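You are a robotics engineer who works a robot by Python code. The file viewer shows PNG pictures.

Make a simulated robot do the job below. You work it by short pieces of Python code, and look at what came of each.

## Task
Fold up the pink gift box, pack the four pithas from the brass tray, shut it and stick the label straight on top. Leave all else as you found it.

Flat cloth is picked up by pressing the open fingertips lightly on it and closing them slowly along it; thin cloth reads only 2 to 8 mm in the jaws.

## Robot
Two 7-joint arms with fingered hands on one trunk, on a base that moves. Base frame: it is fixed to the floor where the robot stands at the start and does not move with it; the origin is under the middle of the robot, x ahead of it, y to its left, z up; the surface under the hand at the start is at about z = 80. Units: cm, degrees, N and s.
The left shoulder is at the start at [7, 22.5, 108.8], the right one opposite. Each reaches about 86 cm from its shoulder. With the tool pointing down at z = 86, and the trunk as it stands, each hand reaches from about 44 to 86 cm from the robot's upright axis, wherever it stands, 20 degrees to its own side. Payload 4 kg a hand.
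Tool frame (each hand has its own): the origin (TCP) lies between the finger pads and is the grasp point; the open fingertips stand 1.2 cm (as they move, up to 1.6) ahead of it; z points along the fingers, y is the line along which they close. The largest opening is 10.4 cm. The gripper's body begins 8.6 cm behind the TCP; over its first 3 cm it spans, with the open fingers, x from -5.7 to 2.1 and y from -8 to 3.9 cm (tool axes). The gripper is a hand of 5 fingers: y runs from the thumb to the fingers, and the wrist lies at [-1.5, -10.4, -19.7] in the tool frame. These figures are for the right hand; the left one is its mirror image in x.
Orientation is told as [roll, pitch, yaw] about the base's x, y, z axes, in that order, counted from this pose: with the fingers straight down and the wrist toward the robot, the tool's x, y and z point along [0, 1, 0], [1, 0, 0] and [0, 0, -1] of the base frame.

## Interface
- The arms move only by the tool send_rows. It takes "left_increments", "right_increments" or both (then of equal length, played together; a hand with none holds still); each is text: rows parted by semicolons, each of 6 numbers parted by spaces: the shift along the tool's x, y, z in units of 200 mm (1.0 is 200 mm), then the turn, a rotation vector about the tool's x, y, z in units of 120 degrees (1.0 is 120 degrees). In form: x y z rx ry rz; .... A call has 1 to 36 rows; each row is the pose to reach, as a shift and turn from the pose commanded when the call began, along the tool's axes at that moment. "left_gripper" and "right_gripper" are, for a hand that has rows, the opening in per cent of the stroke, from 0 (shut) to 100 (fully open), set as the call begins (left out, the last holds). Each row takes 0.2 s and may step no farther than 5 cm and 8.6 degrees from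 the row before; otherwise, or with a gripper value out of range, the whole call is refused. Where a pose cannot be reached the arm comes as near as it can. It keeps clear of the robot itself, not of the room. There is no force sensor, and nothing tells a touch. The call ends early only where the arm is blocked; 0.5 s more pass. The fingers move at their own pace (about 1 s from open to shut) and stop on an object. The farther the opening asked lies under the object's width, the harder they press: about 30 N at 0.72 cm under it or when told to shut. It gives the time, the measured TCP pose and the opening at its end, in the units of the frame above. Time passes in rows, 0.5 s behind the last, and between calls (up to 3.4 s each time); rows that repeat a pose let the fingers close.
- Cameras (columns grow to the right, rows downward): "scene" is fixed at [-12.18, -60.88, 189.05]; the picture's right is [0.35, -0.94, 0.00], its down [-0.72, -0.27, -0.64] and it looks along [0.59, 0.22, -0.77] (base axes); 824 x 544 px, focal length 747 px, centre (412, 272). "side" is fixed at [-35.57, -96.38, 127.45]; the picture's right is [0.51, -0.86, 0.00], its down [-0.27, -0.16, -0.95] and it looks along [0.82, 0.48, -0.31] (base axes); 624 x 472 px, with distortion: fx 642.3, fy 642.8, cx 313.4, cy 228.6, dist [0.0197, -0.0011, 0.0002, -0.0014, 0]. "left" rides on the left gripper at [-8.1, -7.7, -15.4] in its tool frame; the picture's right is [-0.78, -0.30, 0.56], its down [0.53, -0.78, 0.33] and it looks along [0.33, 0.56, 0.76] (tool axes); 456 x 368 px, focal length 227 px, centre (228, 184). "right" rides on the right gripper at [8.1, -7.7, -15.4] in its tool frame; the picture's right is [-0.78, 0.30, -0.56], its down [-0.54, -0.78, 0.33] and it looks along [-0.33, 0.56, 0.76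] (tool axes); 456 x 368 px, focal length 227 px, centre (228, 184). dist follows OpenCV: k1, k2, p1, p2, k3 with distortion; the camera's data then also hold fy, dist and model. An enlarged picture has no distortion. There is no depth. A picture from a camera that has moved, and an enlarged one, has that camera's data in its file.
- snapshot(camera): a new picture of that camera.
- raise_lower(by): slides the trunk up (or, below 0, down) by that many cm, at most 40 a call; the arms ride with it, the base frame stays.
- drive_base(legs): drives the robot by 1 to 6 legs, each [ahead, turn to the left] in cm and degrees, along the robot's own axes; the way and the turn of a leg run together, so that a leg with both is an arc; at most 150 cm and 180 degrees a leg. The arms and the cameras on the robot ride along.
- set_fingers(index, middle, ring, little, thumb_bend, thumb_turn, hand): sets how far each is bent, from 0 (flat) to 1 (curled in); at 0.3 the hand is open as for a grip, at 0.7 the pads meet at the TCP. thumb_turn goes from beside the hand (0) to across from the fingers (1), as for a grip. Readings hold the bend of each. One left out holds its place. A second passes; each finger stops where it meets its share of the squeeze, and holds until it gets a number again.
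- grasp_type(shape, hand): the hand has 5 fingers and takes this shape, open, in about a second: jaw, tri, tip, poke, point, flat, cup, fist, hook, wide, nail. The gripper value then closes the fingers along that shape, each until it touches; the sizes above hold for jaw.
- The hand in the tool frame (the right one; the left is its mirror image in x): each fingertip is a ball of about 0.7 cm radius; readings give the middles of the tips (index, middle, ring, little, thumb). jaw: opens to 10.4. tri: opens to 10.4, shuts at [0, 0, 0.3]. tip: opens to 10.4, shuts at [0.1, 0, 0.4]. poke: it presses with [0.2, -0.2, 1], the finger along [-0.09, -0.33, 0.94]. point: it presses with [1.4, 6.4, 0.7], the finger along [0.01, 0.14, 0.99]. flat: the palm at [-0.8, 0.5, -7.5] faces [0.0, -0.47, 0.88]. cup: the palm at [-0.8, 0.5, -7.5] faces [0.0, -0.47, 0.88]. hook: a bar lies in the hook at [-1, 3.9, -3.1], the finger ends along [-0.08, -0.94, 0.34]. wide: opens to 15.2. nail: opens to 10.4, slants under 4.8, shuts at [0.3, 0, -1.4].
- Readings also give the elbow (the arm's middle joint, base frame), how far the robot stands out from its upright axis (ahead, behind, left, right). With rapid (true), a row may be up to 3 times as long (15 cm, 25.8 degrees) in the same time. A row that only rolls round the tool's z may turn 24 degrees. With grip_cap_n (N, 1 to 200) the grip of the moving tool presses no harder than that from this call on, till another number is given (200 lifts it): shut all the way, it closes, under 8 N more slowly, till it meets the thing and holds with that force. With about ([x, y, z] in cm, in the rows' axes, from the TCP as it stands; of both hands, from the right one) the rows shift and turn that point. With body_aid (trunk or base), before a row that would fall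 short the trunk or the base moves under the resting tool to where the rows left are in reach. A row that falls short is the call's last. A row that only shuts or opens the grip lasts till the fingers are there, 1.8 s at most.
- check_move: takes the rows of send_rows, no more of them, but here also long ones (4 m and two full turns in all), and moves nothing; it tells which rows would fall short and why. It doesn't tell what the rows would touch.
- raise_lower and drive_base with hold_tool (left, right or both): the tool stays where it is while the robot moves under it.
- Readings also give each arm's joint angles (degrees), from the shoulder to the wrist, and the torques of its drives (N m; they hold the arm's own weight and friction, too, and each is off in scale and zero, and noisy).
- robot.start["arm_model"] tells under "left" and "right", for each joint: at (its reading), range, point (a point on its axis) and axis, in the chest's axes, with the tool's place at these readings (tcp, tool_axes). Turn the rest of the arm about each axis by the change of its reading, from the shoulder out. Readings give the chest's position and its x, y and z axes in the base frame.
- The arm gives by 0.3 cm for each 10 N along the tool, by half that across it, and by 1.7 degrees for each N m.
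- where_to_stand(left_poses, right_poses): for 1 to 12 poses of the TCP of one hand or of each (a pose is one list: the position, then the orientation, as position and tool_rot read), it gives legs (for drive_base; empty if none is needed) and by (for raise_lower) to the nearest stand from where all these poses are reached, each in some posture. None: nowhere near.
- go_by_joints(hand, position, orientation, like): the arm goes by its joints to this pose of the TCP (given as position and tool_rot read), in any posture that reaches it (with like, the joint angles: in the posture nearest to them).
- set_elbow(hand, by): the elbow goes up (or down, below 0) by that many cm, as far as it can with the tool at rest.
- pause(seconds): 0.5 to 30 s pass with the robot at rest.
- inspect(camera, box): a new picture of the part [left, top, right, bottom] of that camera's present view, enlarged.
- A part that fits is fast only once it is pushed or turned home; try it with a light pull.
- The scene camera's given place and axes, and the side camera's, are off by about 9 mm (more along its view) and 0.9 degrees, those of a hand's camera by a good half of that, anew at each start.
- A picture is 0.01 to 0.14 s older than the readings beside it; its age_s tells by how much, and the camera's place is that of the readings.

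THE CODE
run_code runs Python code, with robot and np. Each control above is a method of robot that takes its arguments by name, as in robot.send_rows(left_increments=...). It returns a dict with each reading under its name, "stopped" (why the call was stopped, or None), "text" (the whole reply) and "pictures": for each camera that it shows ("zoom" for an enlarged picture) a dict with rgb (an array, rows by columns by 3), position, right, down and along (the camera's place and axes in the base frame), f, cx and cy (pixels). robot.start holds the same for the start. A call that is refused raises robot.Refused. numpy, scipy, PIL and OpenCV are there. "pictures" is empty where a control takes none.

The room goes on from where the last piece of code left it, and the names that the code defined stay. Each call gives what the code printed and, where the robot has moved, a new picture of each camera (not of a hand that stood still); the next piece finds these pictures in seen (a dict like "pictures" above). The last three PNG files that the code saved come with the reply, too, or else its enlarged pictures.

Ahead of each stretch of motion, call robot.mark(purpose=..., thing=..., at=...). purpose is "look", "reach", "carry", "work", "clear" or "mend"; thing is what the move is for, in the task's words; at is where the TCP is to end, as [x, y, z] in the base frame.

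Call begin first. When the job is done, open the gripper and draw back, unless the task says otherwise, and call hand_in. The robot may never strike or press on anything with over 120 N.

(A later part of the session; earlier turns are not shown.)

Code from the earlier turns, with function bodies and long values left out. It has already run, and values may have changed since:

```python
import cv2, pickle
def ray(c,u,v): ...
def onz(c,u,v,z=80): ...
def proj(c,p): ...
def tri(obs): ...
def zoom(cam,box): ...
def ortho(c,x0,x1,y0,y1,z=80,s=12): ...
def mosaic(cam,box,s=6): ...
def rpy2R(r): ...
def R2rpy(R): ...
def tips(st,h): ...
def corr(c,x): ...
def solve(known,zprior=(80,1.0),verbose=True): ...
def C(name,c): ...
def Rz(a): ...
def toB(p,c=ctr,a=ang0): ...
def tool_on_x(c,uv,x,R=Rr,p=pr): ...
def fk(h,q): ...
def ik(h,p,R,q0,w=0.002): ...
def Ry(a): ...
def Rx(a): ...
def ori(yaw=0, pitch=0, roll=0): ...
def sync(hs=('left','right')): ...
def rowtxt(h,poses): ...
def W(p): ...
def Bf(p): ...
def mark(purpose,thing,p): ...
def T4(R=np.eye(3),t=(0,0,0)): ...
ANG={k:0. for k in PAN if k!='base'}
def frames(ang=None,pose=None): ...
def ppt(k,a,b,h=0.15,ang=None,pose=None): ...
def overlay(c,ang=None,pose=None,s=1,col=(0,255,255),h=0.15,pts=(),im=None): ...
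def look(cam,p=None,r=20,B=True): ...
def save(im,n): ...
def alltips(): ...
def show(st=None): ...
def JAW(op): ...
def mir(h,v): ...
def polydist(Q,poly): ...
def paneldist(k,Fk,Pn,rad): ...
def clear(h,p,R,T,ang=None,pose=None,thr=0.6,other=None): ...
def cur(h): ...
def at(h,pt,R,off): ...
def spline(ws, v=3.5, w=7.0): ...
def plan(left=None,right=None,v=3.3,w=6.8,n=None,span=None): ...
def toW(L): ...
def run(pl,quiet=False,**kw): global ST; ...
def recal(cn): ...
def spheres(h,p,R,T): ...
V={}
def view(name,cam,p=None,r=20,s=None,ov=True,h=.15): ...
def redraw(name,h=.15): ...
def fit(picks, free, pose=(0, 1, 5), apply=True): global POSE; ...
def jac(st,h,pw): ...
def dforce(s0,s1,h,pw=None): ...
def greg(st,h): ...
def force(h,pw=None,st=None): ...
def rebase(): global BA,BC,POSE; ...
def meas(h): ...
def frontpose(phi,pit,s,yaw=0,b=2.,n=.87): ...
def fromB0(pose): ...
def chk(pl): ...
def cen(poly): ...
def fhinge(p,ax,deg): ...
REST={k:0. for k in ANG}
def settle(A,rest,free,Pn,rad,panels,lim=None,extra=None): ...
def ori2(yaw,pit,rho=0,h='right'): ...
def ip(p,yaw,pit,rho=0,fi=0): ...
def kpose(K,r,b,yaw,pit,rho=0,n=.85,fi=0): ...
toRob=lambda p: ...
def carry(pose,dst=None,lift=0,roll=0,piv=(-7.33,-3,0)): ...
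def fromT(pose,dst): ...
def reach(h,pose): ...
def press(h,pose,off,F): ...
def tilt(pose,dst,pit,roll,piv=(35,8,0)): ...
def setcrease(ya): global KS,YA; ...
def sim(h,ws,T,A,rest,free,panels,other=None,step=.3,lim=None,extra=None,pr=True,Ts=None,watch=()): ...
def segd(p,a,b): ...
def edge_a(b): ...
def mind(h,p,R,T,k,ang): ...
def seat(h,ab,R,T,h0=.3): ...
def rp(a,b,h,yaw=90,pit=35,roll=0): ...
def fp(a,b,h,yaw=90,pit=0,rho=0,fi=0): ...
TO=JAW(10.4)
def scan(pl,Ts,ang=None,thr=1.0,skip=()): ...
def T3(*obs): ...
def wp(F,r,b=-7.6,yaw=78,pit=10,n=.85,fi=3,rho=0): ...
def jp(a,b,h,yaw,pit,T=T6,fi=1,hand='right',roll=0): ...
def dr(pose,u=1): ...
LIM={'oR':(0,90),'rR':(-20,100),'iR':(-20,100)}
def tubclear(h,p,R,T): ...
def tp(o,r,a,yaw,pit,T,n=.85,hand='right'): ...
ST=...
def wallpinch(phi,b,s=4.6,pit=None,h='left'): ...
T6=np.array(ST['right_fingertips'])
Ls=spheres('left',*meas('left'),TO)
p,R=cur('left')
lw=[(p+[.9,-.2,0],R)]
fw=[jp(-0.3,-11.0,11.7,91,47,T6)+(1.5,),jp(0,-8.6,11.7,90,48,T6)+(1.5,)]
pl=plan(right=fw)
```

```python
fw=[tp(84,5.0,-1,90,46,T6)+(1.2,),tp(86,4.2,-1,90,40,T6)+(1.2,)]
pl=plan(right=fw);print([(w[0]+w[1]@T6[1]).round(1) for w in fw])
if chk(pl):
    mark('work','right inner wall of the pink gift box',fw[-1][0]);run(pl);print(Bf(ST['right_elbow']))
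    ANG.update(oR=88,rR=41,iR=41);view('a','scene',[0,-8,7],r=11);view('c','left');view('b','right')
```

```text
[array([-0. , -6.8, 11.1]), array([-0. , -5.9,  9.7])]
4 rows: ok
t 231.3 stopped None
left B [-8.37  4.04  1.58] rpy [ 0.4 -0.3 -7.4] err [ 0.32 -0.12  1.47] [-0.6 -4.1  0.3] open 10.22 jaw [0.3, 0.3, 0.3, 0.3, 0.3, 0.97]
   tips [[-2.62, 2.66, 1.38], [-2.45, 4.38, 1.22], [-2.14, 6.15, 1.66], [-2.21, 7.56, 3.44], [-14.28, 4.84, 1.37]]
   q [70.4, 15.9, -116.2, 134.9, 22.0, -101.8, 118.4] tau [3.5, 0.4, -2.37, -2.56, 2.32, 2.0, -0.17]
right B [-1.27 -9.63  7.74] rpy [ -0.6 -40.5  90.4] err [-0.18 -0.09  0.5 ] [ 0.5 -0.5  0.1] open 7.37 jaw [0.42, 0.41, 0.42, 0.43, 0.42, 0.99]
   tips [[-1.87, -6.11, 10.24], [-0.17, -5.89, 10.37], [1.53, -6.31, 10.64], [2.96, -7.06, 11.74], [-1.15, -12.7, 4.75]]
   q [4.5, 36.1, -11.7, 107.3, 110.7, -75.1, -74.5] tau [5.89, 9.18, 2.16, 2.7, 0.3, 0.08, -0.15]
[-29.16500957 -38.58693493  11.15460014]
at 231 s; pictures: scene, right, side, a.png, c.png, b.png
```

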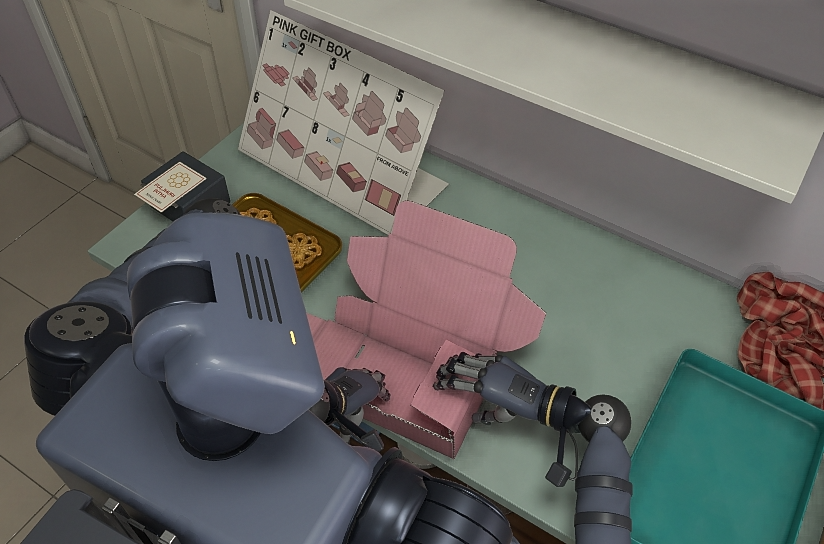

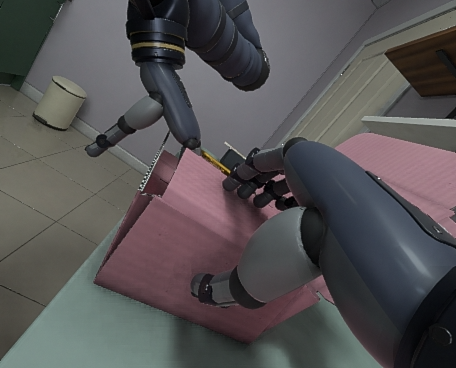

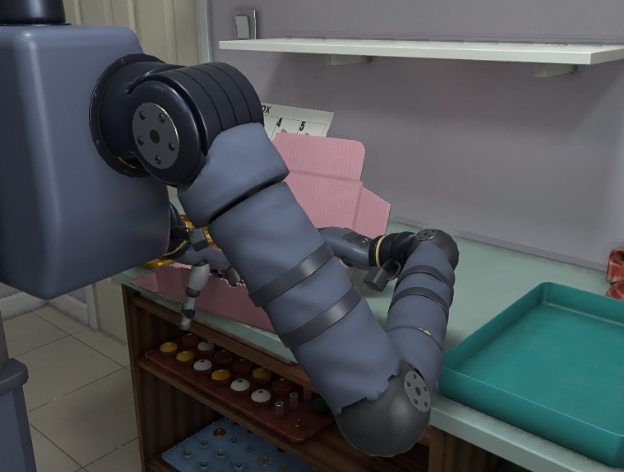

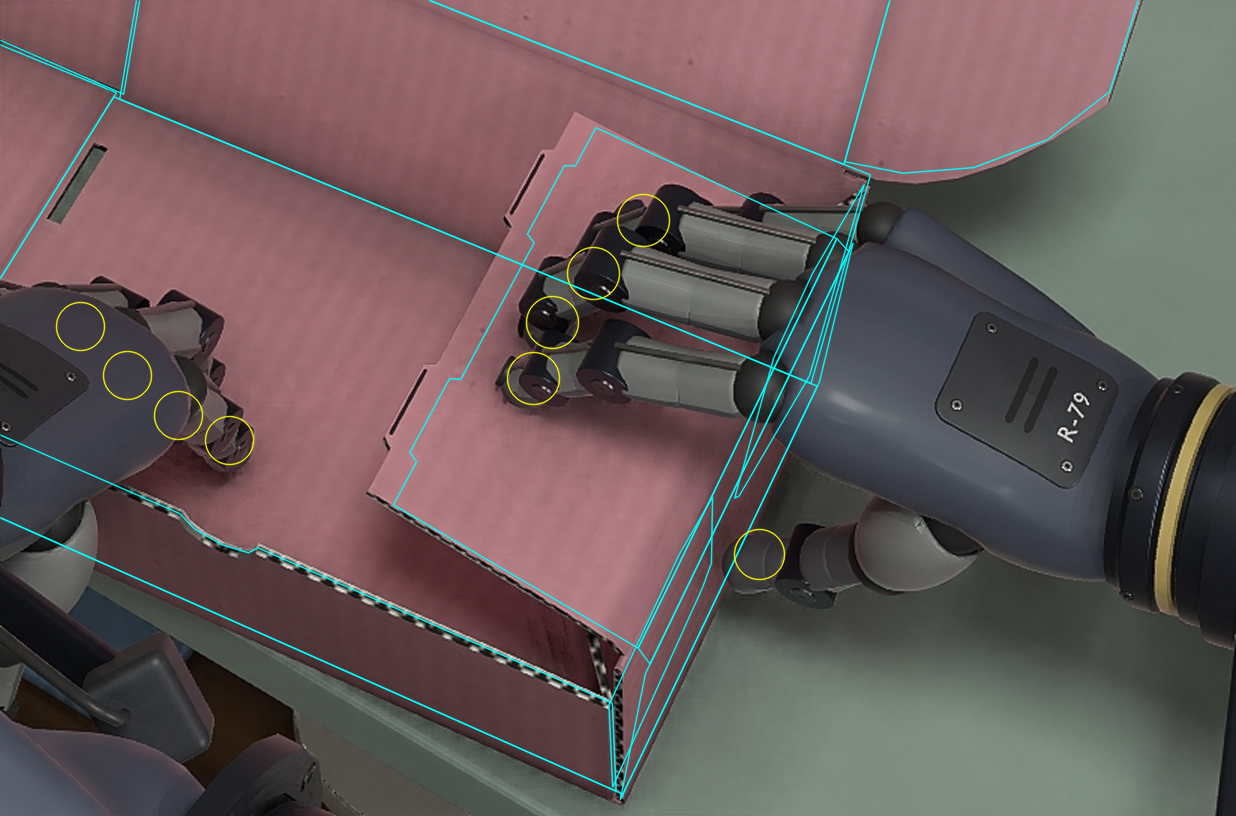

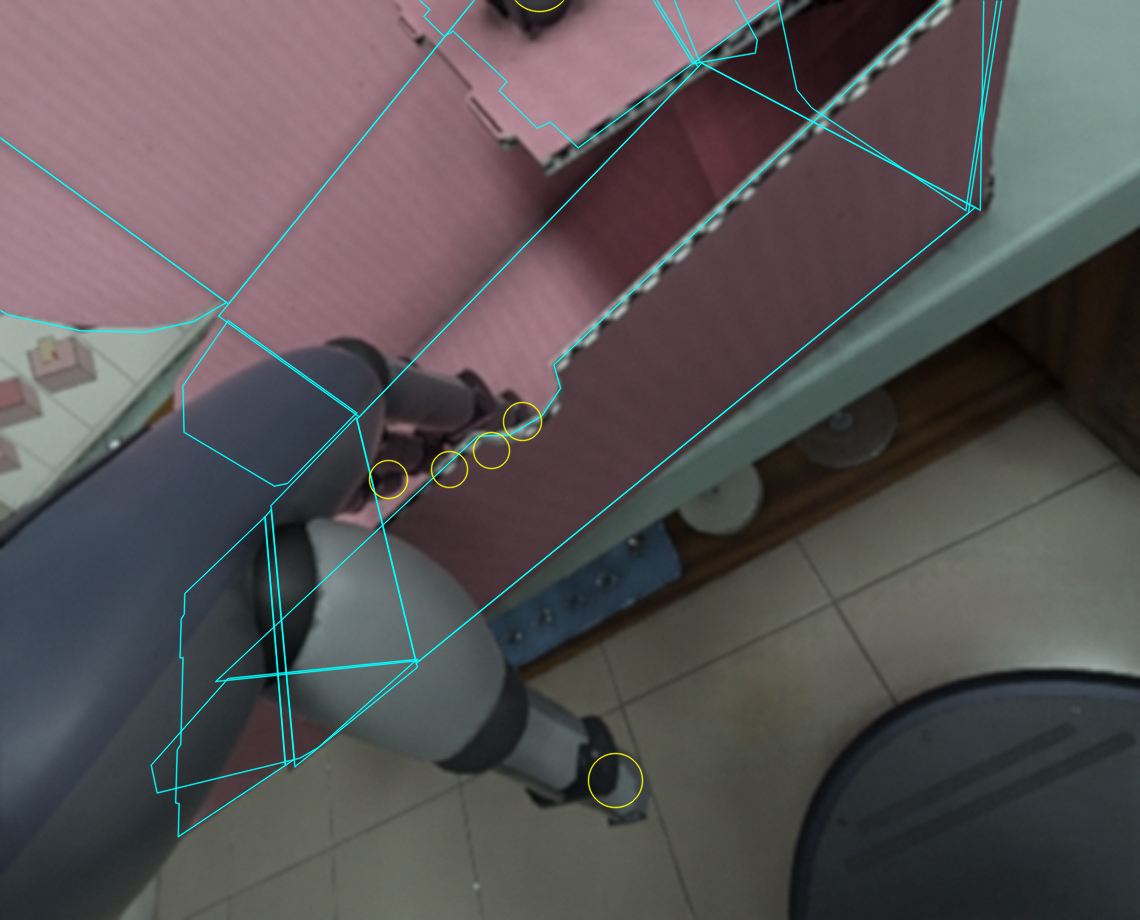

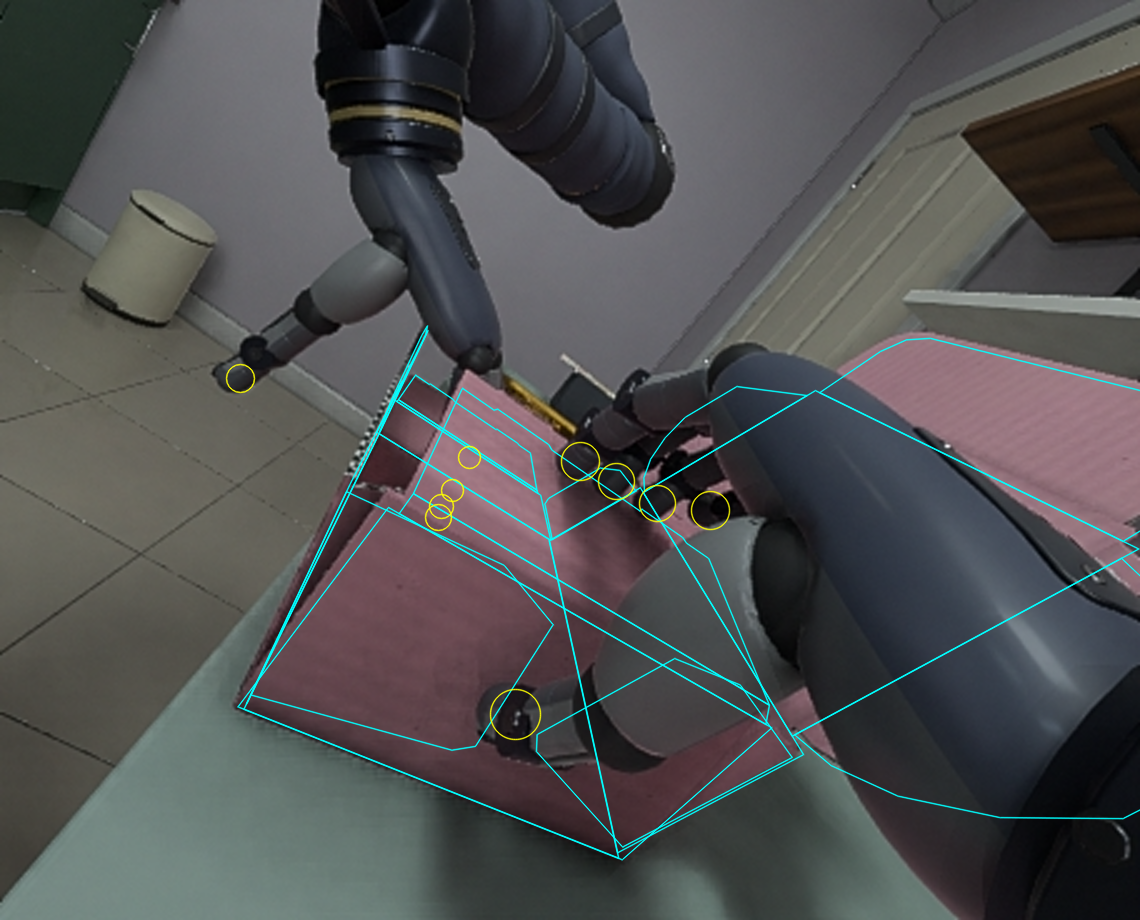

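```python
ANG.update(oR=94,rR=38,iR=38,eFR=128)
fit([('a','iR',(6.5,-27.03,0),(575,113)),('a','iR',(-6.5,-27.03,0),(369,491)),('c','iR',(-6.5,-27.03,0),(546,166)),('a','oR',(-7.2,-19.17,.15),(620,672)),('b','oR',(-7.2,-19.17,0),(386,492)),('b','iR',(-6.5,-27.03,0),(465,371)),('a','oR',(-7.2,-11.5,.15),(621,801)),('a','F',(-14.57,-11.3,.15),(610,704)),('a','lid',(14.7,-10.5),(843,170))],['oR','rR','iR','F','K'])
F=frames();print([(k,(F[k]@[0,b,.15,1])[:3].round(2)) for k,b in(('oR',-19.17),('rR',-19.78),('iR',-27.03))])
c,s=V['a']
for e in(100,110,120,130,140): print(e,(proj(c,W((frames({'eFR':e})['eFR']@[-14.15,-13.5,.15,1])[:3]))*s).round(0))
view('a','scene',[-6,-10.5,7],r=3,ov=False);view('b','right',[-7,-11,7],r=3,ov=False)
```

```text
pose [-0.14 -0.02  0.    0.    0.   -0.14] {'oR': 92.9, 'rR': 52.4, 'iR': 21.6, 'F': 81.8, 'K': 67.6} res [0.07 0.03 0.09 0.08 0.07 0.08 0.13 0.04 0.  ]
[('oR', array([ -0.17, -11.13,   7.81])), ('rR', array([ -0.17, -10.63,   8.16])), ('iR', array([-0.15, -3.57,  9.8 ]))]
100 [629. 625.]
110 [614. 623.]
120 [599. 623.]
130 [584. 625.]
140 [569. 631.]
at 231 s; pictures: a.png, b.png
```

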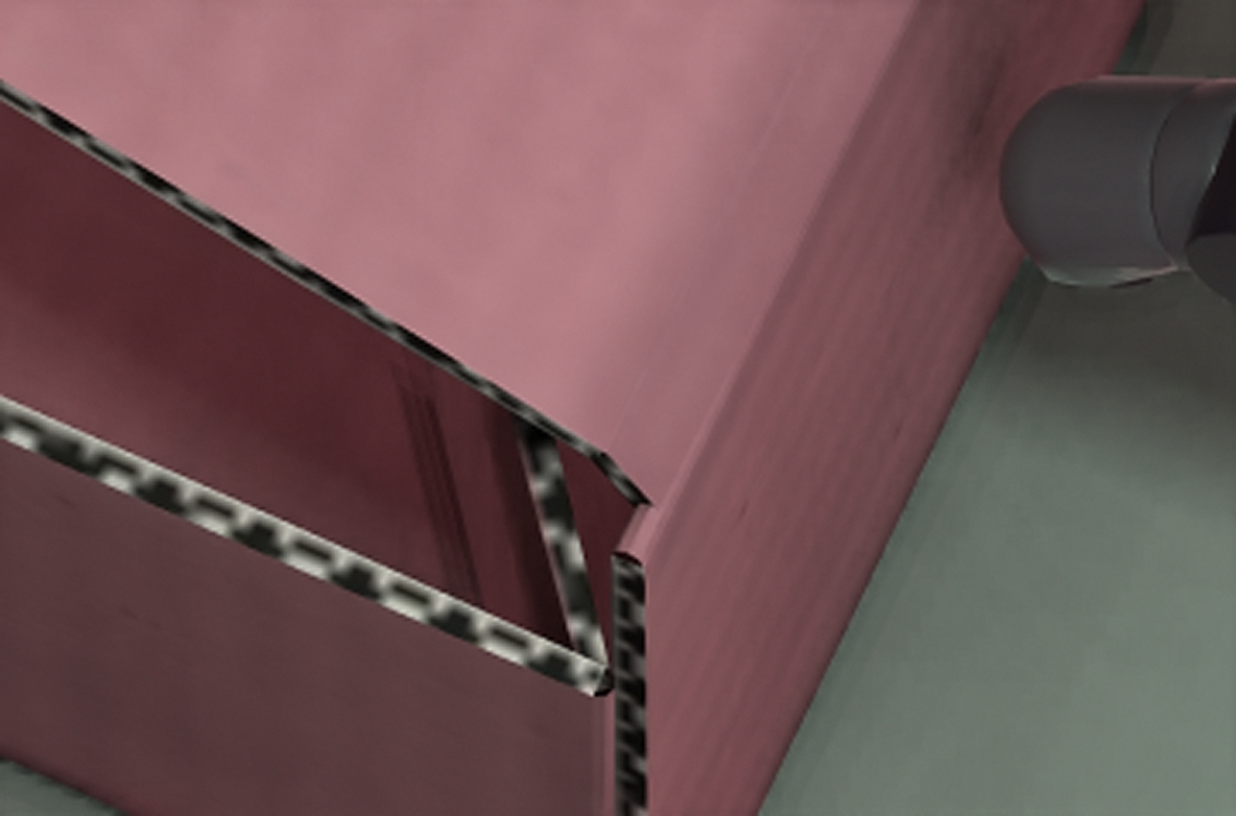

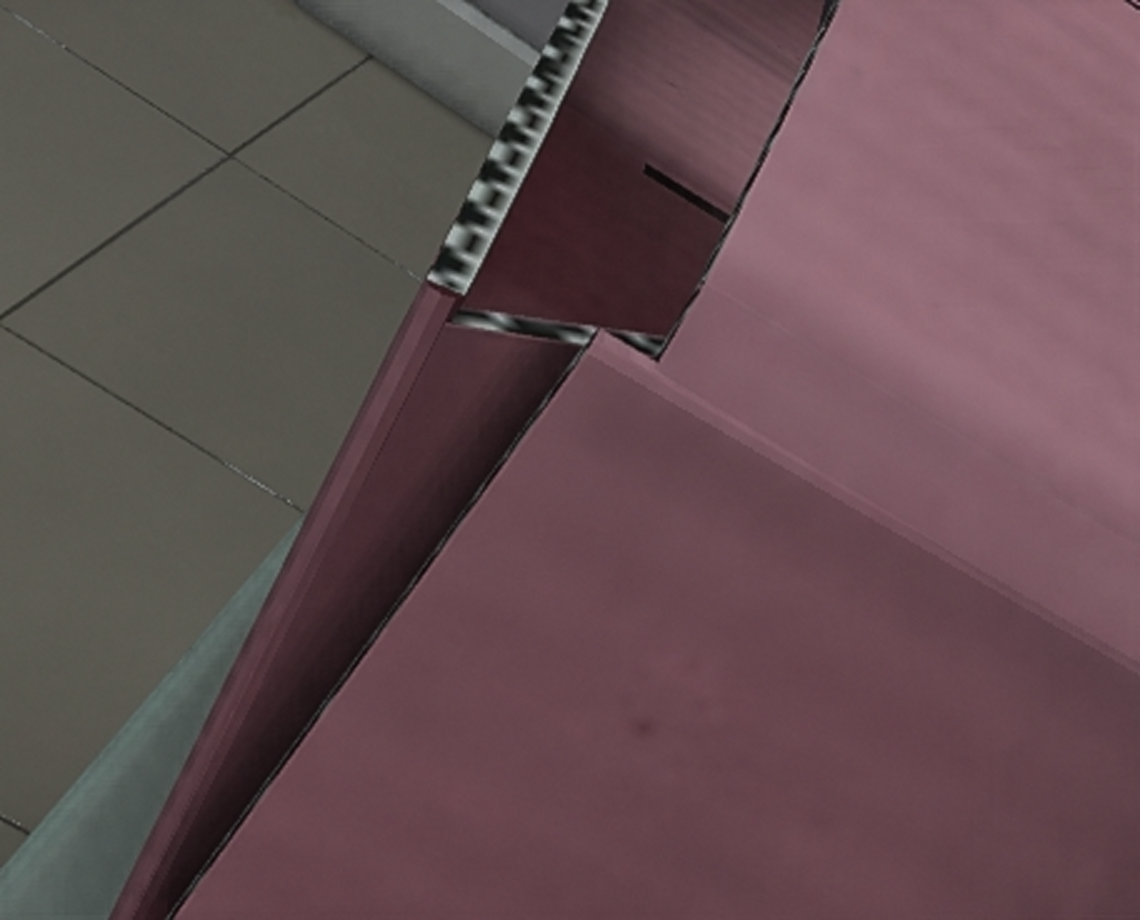

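```python
rebase()
fw=[jp(0,-6.8,9.6,90,41,T6)+(.5,),jp(0,-6.65,8.9,90,39,T6)+(.5,)]
pl=plan(right=fw)
if chk(pl):
    mark('work','right inner wall of the pink gift box',fw[-1][0]);run(pl)
    ANG.update(oR=87,rR=58,iR=32,eFR=88);view('a','scene',[0,-8,7],r=11);view('c','left');view('b','right',[-7,-11,7],r=5,ov=False)
```

```text
box [ 45.72 -38.56  79.79] -4.59
4 rows: ok
t 232.6 stopped None
left B [-8.29  4.07  1.57] rpy [ 0.4 -0.3 -7.2] err [ 0.26 -0.08  1.46] [-0.5 -4.1  0.3] open 10.22 jaw [0.3, 0.3, 0.3, 0.3, 0.3, 0.97]
   tips [[-2.53, 2.7, 1.37], [-2.38, 4.43, 1.21], [-2.06, 6.2, 1.65], [-2.14, 7.61, 3.43], [-14.21, 4.86, 1.36]]
   q [70.4, 15.9, -116.2, 134.9, 22.0, -101.7, 118.5] tau [3.86, 0.76, -2.24, -2.84, 2.25, 1.83, -0.15]
right B [ -1.3  -10.06   7.05] rpy [ -0.8 -39.6  90.4] err [-0.23  0.23  0.55] [ 0.6 -0.6 -0.1] open 7.33 jaw [0.42, 0.41, 0.42, 0.43, 0.42, 0.99]
   tips [[-1.88, -6.39, 9.54], [-0.2, -6.29, 9.62], [1.5, -6.7, 9.91], [2.93, -7.45, 11.02], [-1.18, -13.18, 4.11]]
   q [3.8, 36.6, -11.3, 106.9, 110.4, -75.3, -75.4] tau [5.04, 11.02, 2.21, 1.51, -0.3, -0.42, -0.21]
at 233 s; pictures: scene, right, side, a.png, c.png, b.png
```

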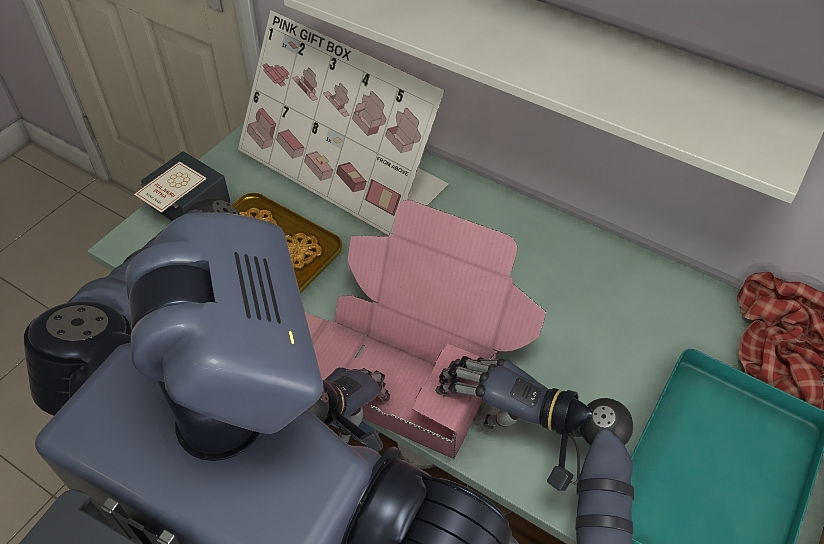

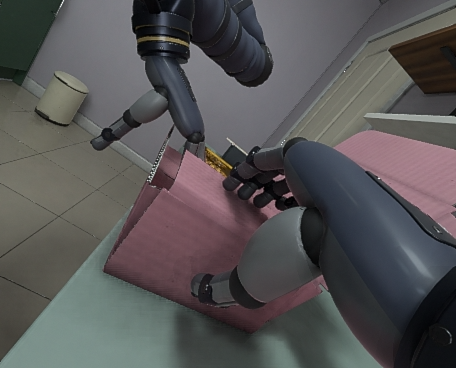

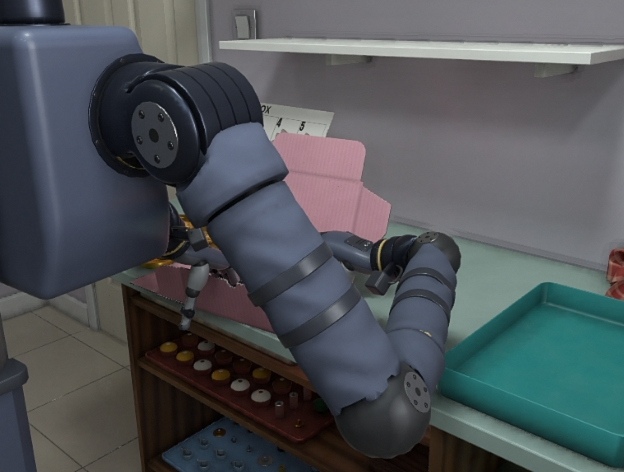

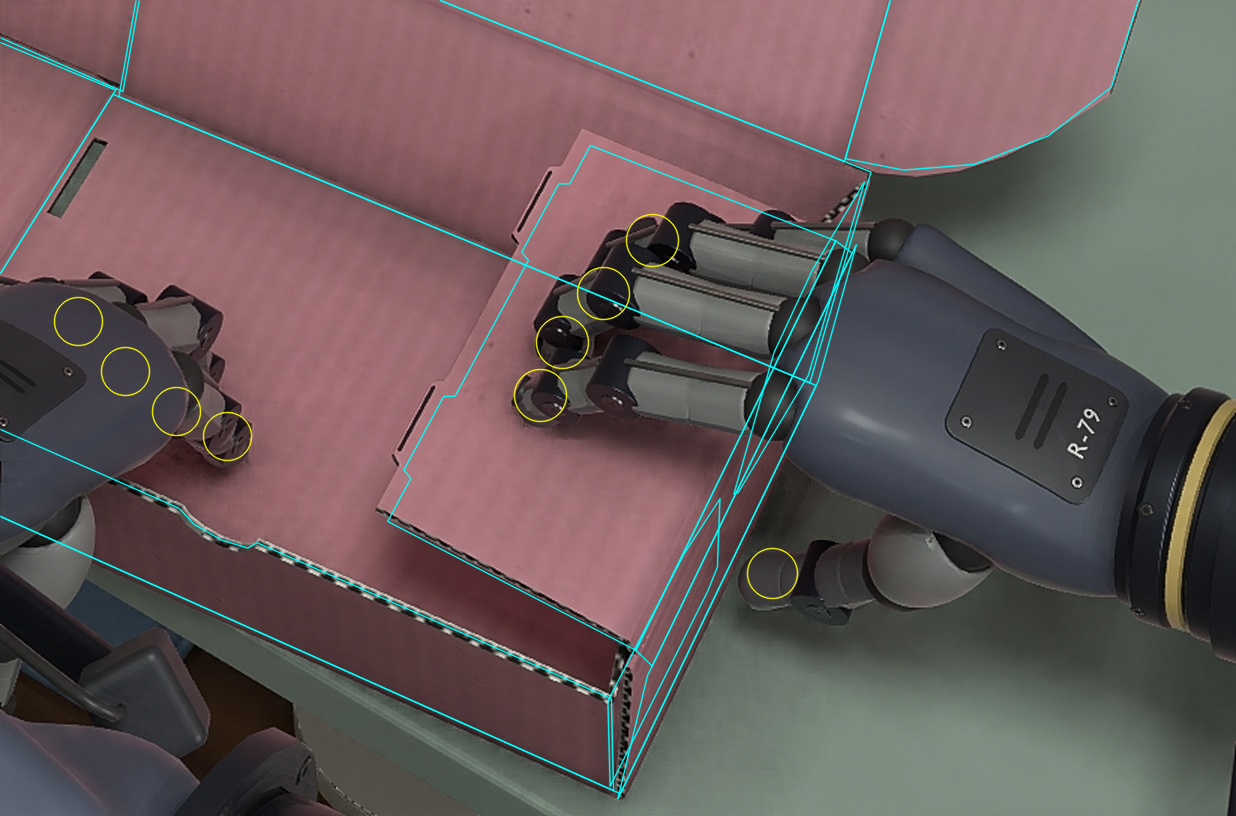

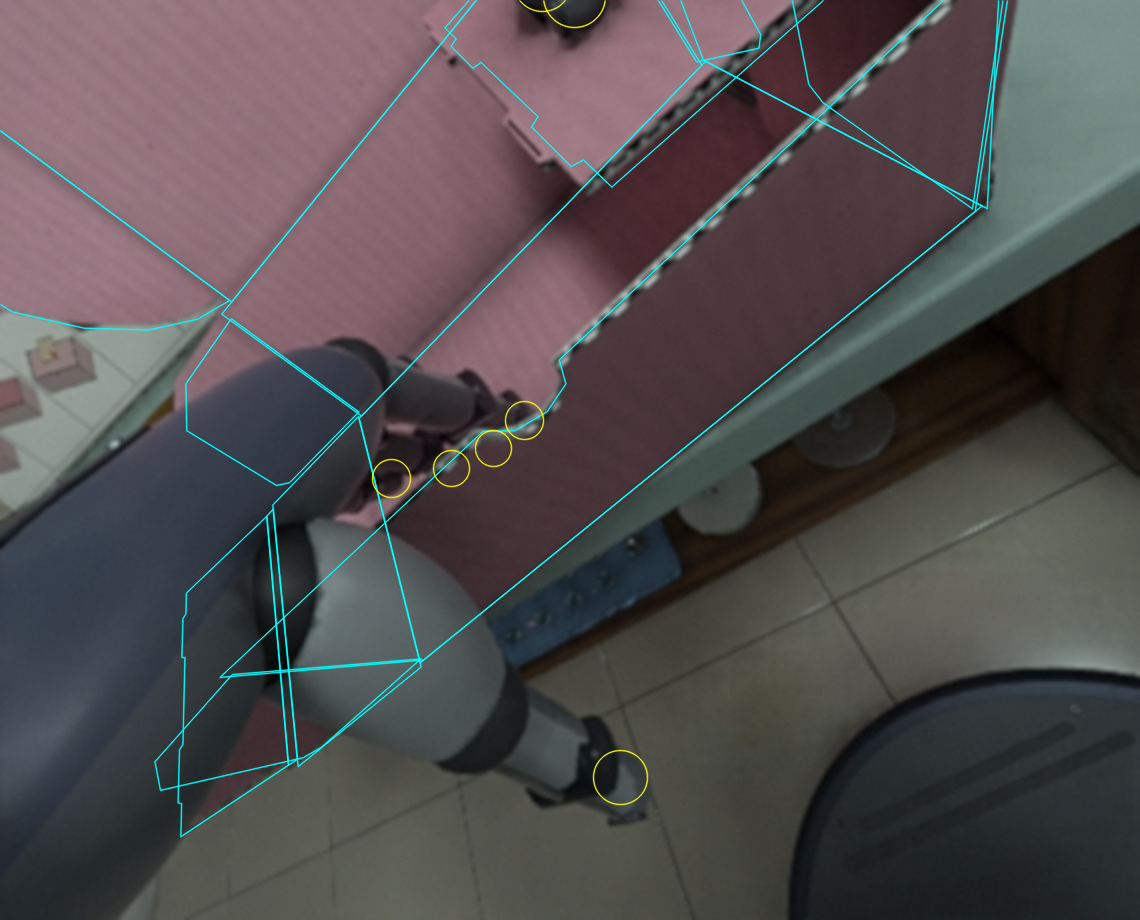

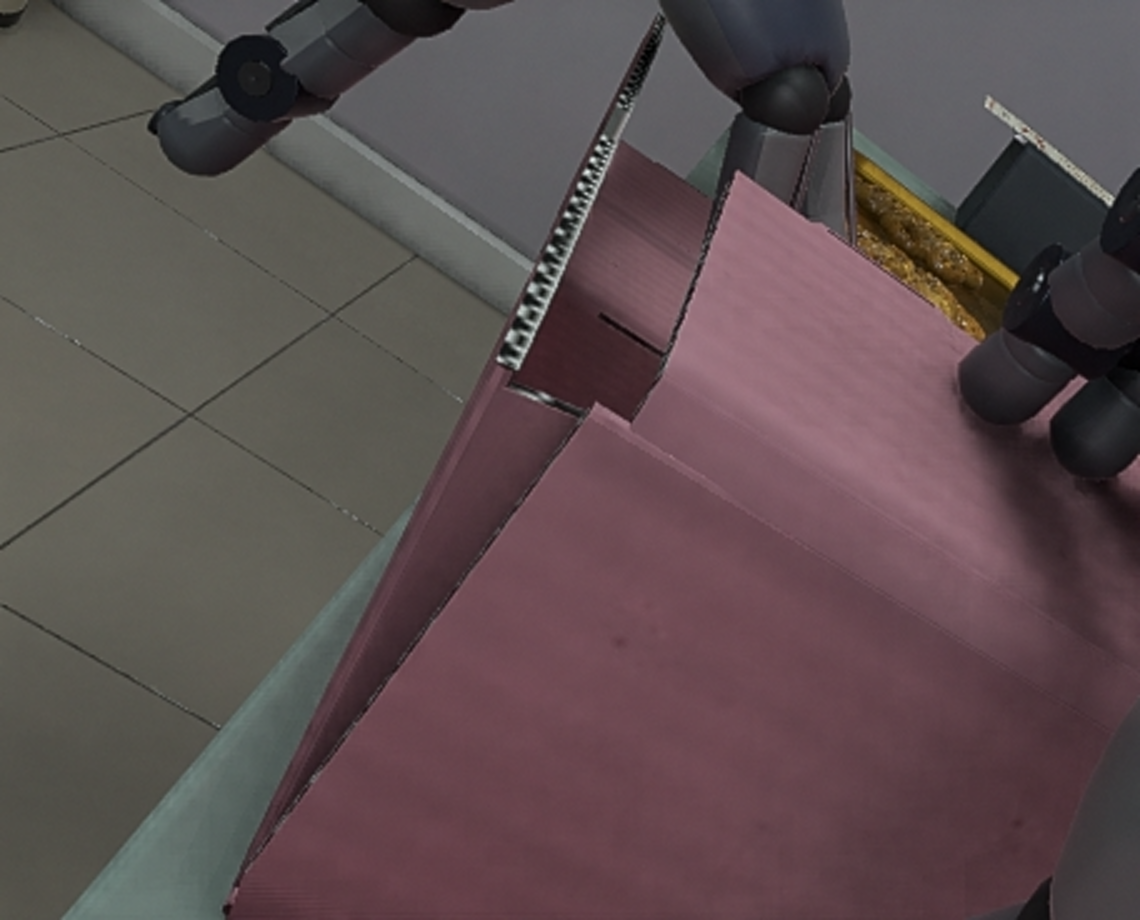

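```python
fit([('a','iR',(6.5,-27.03,0),(583,130)),('a','iR',(-6.5,-27.03,0),(377,510)),('c','iR',(-6.5,-27.03,0),(586,188)),('a','oR',(-7.2,-19.17,.15),(628,665)),('b','oR',(-7.2,-19.17,0),(590,412)),('b','iR',(-6.5,-27.03,0),(737,171)),('b','rR',(-6.85,-19.78,0),(664,372)),('a','oR',(-7.2,-11.5,.15),(621,797)),('a','F',(-14.57,-11.3,.15),(611,700)),('a','lid',(14.7,-10.5),(843,162)),('a','base',(5.25,10.9),(101,141))],['oR','rR','iR','F','K'])
print(force('right',tips(ST,'right')[1]))
view('a','scene',[8,-10.5,7],r=3,ov=False);c,s=V['a'];im=cv2.resize(c['rgb'],None,fx=s,fy=s,interpolation=cv2.INTER_CUBIC)
for e in(90,110,130):
    P=[proj(c,W((frames({'eKR':e})['eKR']@[a,b,.15,1])[:3]))*s for a,b in((14.3,-11.2),(14.05,-15.6))];cv2.line(im,tuple(P[0].astype(int)),tuple(P[1].astype(int)),(0,255,255),1)
save(im,'a');view('c','left',[0,-9,4],r=6,ov=False)
F=frames();print([(k,(F[k]@[0,b,.15,1])[:3].round(2)) for k,b in(('oR',-19.17),('rR',-19.78),('iR',-27.03))],[(e,(frames({'eKR':e})['eKR']@[14.05,-15.6,.15,1])[:3].round(2)) for e in(90,120)])
```

```text
pose [0.01 0.01 0.   0.   0.   0.05] {'oR': 91.4, 'rR': 24.3, 'iR': 60.3, 'F': 81.4, 'K': 67.0} res [0.1  0.08 0.1  0.04 0.06 0.11 0.12 0.09 0.01 0.01 0.07]
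(array([-1.4, -4.3, -5.5]), array([ 0.74,  2.68, -0.86, -0.57,  0.09,  0.04, -0.13]))
[('oR', array([  0.02, -11.3 ,   7.82])), ('rR', array([  0.02, -11.04,   8.37])), ('iR', array([ 0.01, -3.8 ,  8.87]))] [(90, array([  5.74, -11.18,   8.33])), (120, array([ 6.28, -8.98,  8.1 ]))]
at 233 s; pictures: a.png, c.png
```

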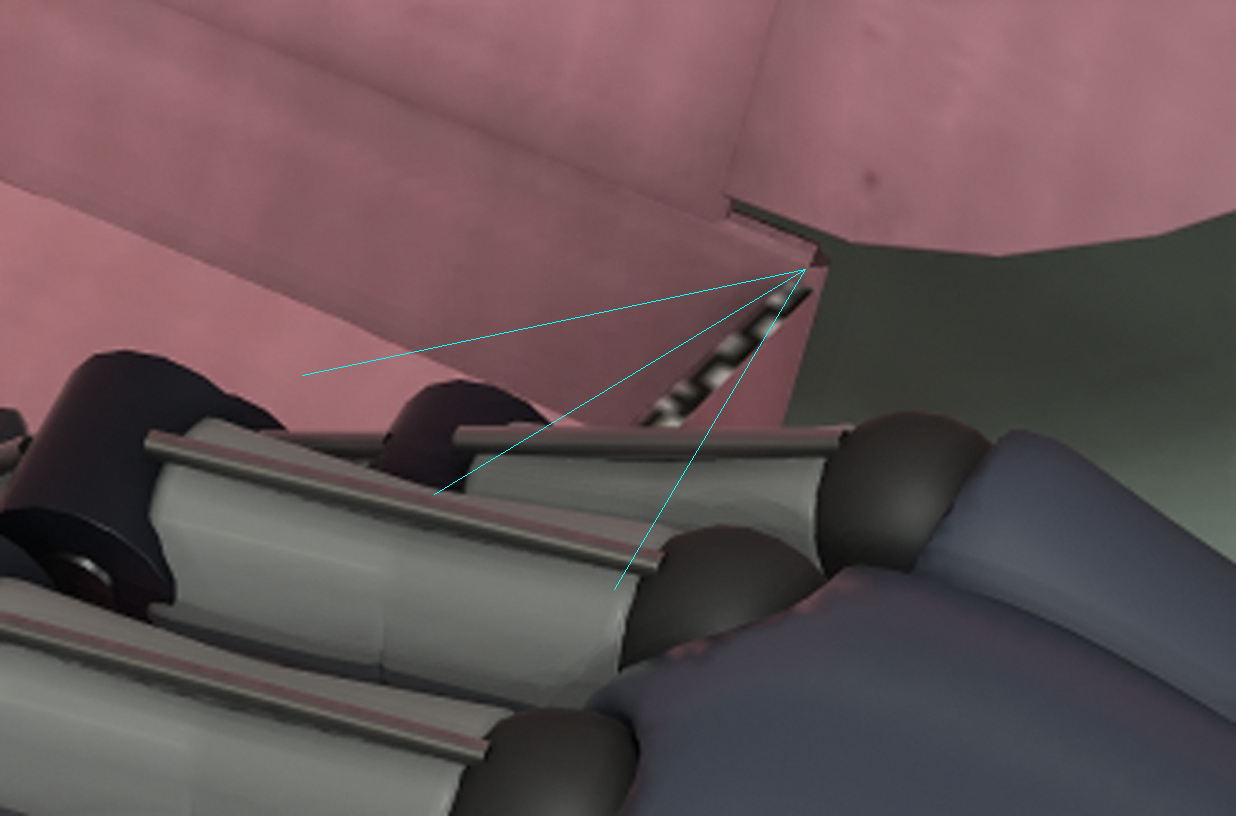

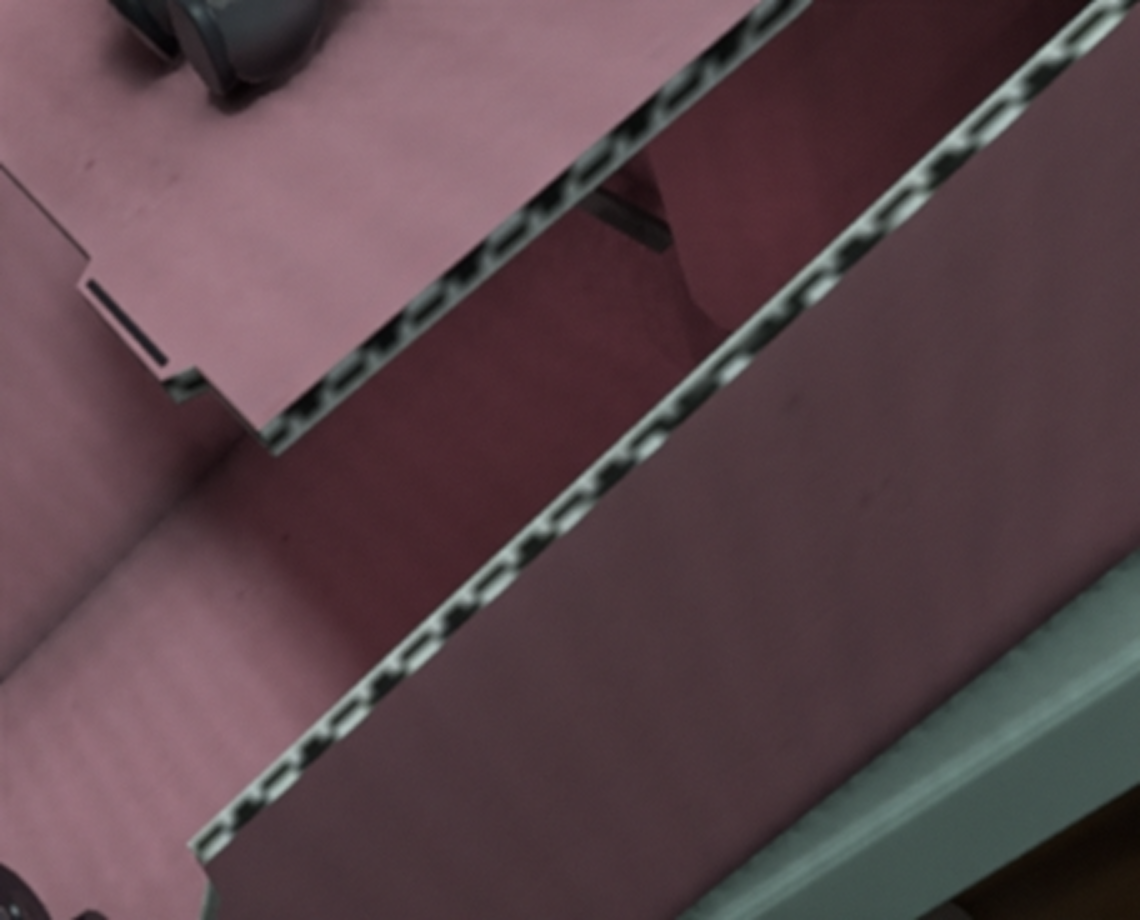

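```python
rebase();ANG.update(eKR=100,eFR=100)
def P3(a,b,h,yaw=0,pit=0,roll=0,v=None): return (np.array([a,b,h],float),ori(yaw,pit,roll))+((v,) if v else ())
lw=[P3(-8.0,4.0,2.5,-5,0,0,1.6),P3(-4.6,4,4.4,-3,0,0,2.2),P3(-2.9,4,6.4,-3,0,0,2.2),P3(-2.8,4.2,10,-4),P3(2.5,4.8,21,-6),P3(10.5,5,28.2,-6),P3(14.2,5,28.0,-5),P3(14.6,5,24.4,-3,0,0,2.5)]
sim('left',[meas('left')]+lw[:4],TO,ANG,dict(REST,F=81.4),['F'],['F'])
rw=[jp(0,-6.85,10.0,90,41,T6)+(.5,)]
pl=plan(left=lw,right=rw,span={'right':(0,.15)});ok=chk(pl);scan(pl,{'left':TO,'right':T6},skip=('iR','base','table'),thr=1.3);print([reach('left',w) for w in lw])
pull=[P3(9,5,25.4,-3),P3(4,5,26.4,-3),P3(0.2,5,26.6,-3)]
sim('left',[lw[-1]]+pull,TO,ANG,dict(REST,K=69),['K','lid','tuck'],['K','lid','tuck'],watch=[('tuck','middle_tip')]);chk(plan(left=lw+pull))
```

```text
box [ 45.72 -38.55  79.79] -4.54
1 {'F': 81} {} low 1.4 []
2 {'F': 81} {} low 3.3 []
3 {'F': 87} {'F:thumb': 0.2} low 5.3 []
4 {'F': 81} {} low 8.9 []
17 rows: ok
0 {'l': {'F': ('palm', 1.09)}, 'r': {'oR': ('thumb_tip', 1.19)}}
1 {'r': {'oR': ('thumb_tip', 1.2)}}
2 {'r': {'oR': ('thumb_tip', 1.21)}}
3 {'l': {'F': ('thumb', 0.34)}, 'r': {'oR': ('thumb_tip', 1.21)}}
4 {'l': {'F': ('thumb', -0.72)}, 'r': {'oR': ('thumb_tip', 1.21)}}
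5 {'l': {'F': ('thumb_tip', 0.31)}, 'r': {'oR': ('thumb_tip', 1.21)}}
6 {'r': {'oR': ('thumb_tip', 1.21)}}
7 {'r': {'oR': ('thumb_tip', 1.21)}}
8 {'r': {'oR': ('thumb_tip', 1.21)}}
9 {'r': {'oR': ('thumb_tip', 1.21)}}
10 {'r': {'oR': ('thumb_tip', 1.21)}}
11 {'r': {'oR': ('thumb_tip', 1.21)}}
12 {'r': {'oR': ('thumb_tip', 1.21)}}
13 {'l': {'tuck': ('middle_tip', 0.64)}, 'r': {'oR': ('thumb_tip', 1.21)}}
14 {'r': {'oR': ('thumb_tip', 1.21)}}
15 {'r': {'oR': ('thumb_tip', 1.21)}}
16 {'l': {'tuck': ('index', 1.29)}, 'r': {'oR': ('thumb_tip', 1.21)}}
[28.2, 29.3, 29.4, 28.0, 30.4, 38.2, 41.4, 41.1]
1 {'K': 73, 'lid': 6, 'tuck': 2} {'tuck:index': 0.1} low 24.3 [[32.9, 5.8, -2.1]]
2 {'K': 79, 'lid': 11, 'tuck': 3} {'tuck:index': 0.1} low 25.3 [[33.0, 5.8, -1.4]]
3 {'K': 84, 'lid': 14, 'tuck': 4} {'tuck:index': 0.2} low 25.5 [[33.1, 5.8, -1.0]]
21 rows: ok
at 233 s; pictures: scene, side
```

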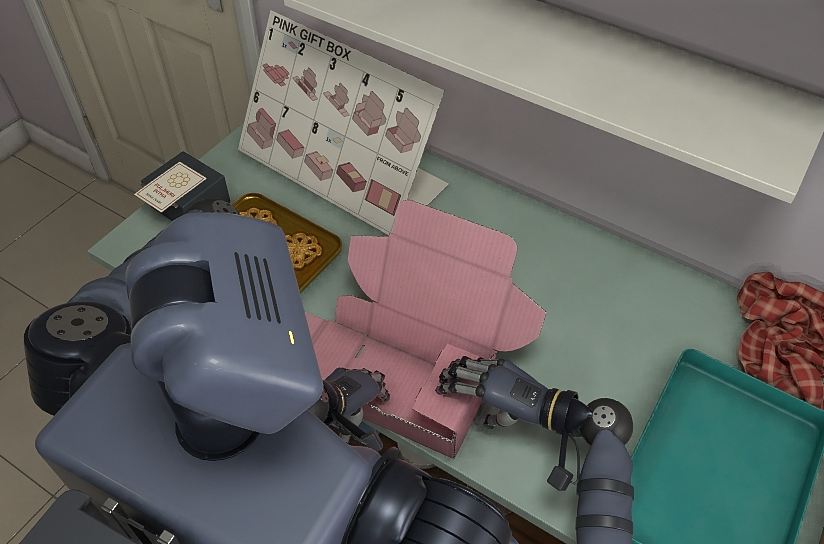

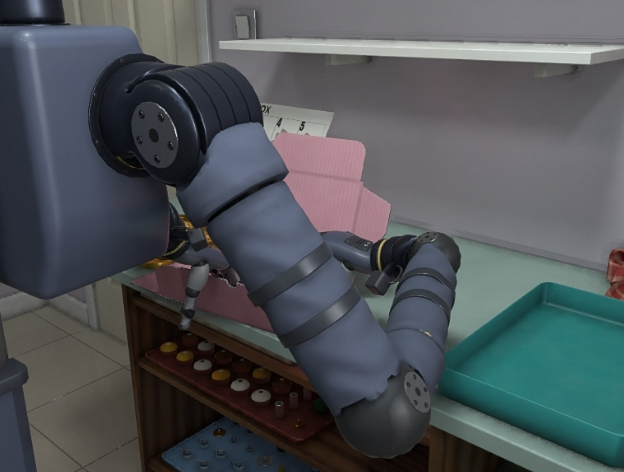

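```python
lw=[P3(-8.0,4.0,2.5,-5,0,0,1.6),P3(-4.6,4,4.4,-3,0,0,2.2),P3(-2.9,4,6.4,-3,0,0,2.2),P3(-2.8,4.2,10,-4),P3(2.5,4.8,21.5,-6),P3(10,5,29.2,-6),P3(14.2,5,28.8,-5),P3(14.6,5,24.8,-3,0,0,2.5),P3(9,5,25.3,-3,0,0,2.8),P3(4,5,26.3,-3,0,0,2.4),P3(0.8,5,26.6,-3,0,0,1.8)]
pl=plan(left=lw,right=rw,span={'right':(0,.12)})
if chk(pl):
    mark('work','back wall of the pink gift box',lw[-1][0]);run(pl)
    ANG.update(K=84,lid=12,tuck=3,eKR=88,eFR=88,oR=88,rR=30,iR=50,F=83);view('a','scene',[2,-4,10],r=17);view('c','left');view('b','right')
```

```text
23 rows: ok
t 239.0 stopped None
left B [ 0.87  5.11 26.55] rpy [-0.2  0.1 -3.1] err [ 0.07  0.11 -0.05] [-0.2  0.1 -0.1] open 10.15 jaw [0.31, 0.3, 0.3, 0.3, 0.3, 0.97]
   tips [[6.64, 4.26, 26.42], [6.74, 5.88, 26.14], [6.93, 7.68, 26.55], [6.77, 9.09, 28.33], [-5.09, 5.46, 26.38]]
   q [103.8, 25.8, -83.3, 132.0, 71.6, -99.8, 101.9] tau [11.97, -0.12, 5.28, -2.4, -0.68, -0.16, -0.03]
right B [ -1.22 -10.31   7.51] rpy [  0.  -41.   89.9] err [-0.15  0.1   0.04] [ 0.   0.  -0.1] open 7.28 jaw [0.42, 0.43, 0.42, 0.43, 0.42, 0.99]
   tips [[-1.81, -6.83, 9.98], [-0.15, -6.78, 10.04], [1.6, -7.02, 10.42], [3.04, -7.79, 11.5], [-1.14, -13.35, 4.5]]
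   q [3.3, 36.8, -10.2, 107.4, 112.1, -75.8, -75.1] tau [6.34, 10.57, 3.57, 3.04, 0.8, 0.21, -0.19]
at 239 s; pictures: scene, right, left, side, a.png, c.png, b.png
```

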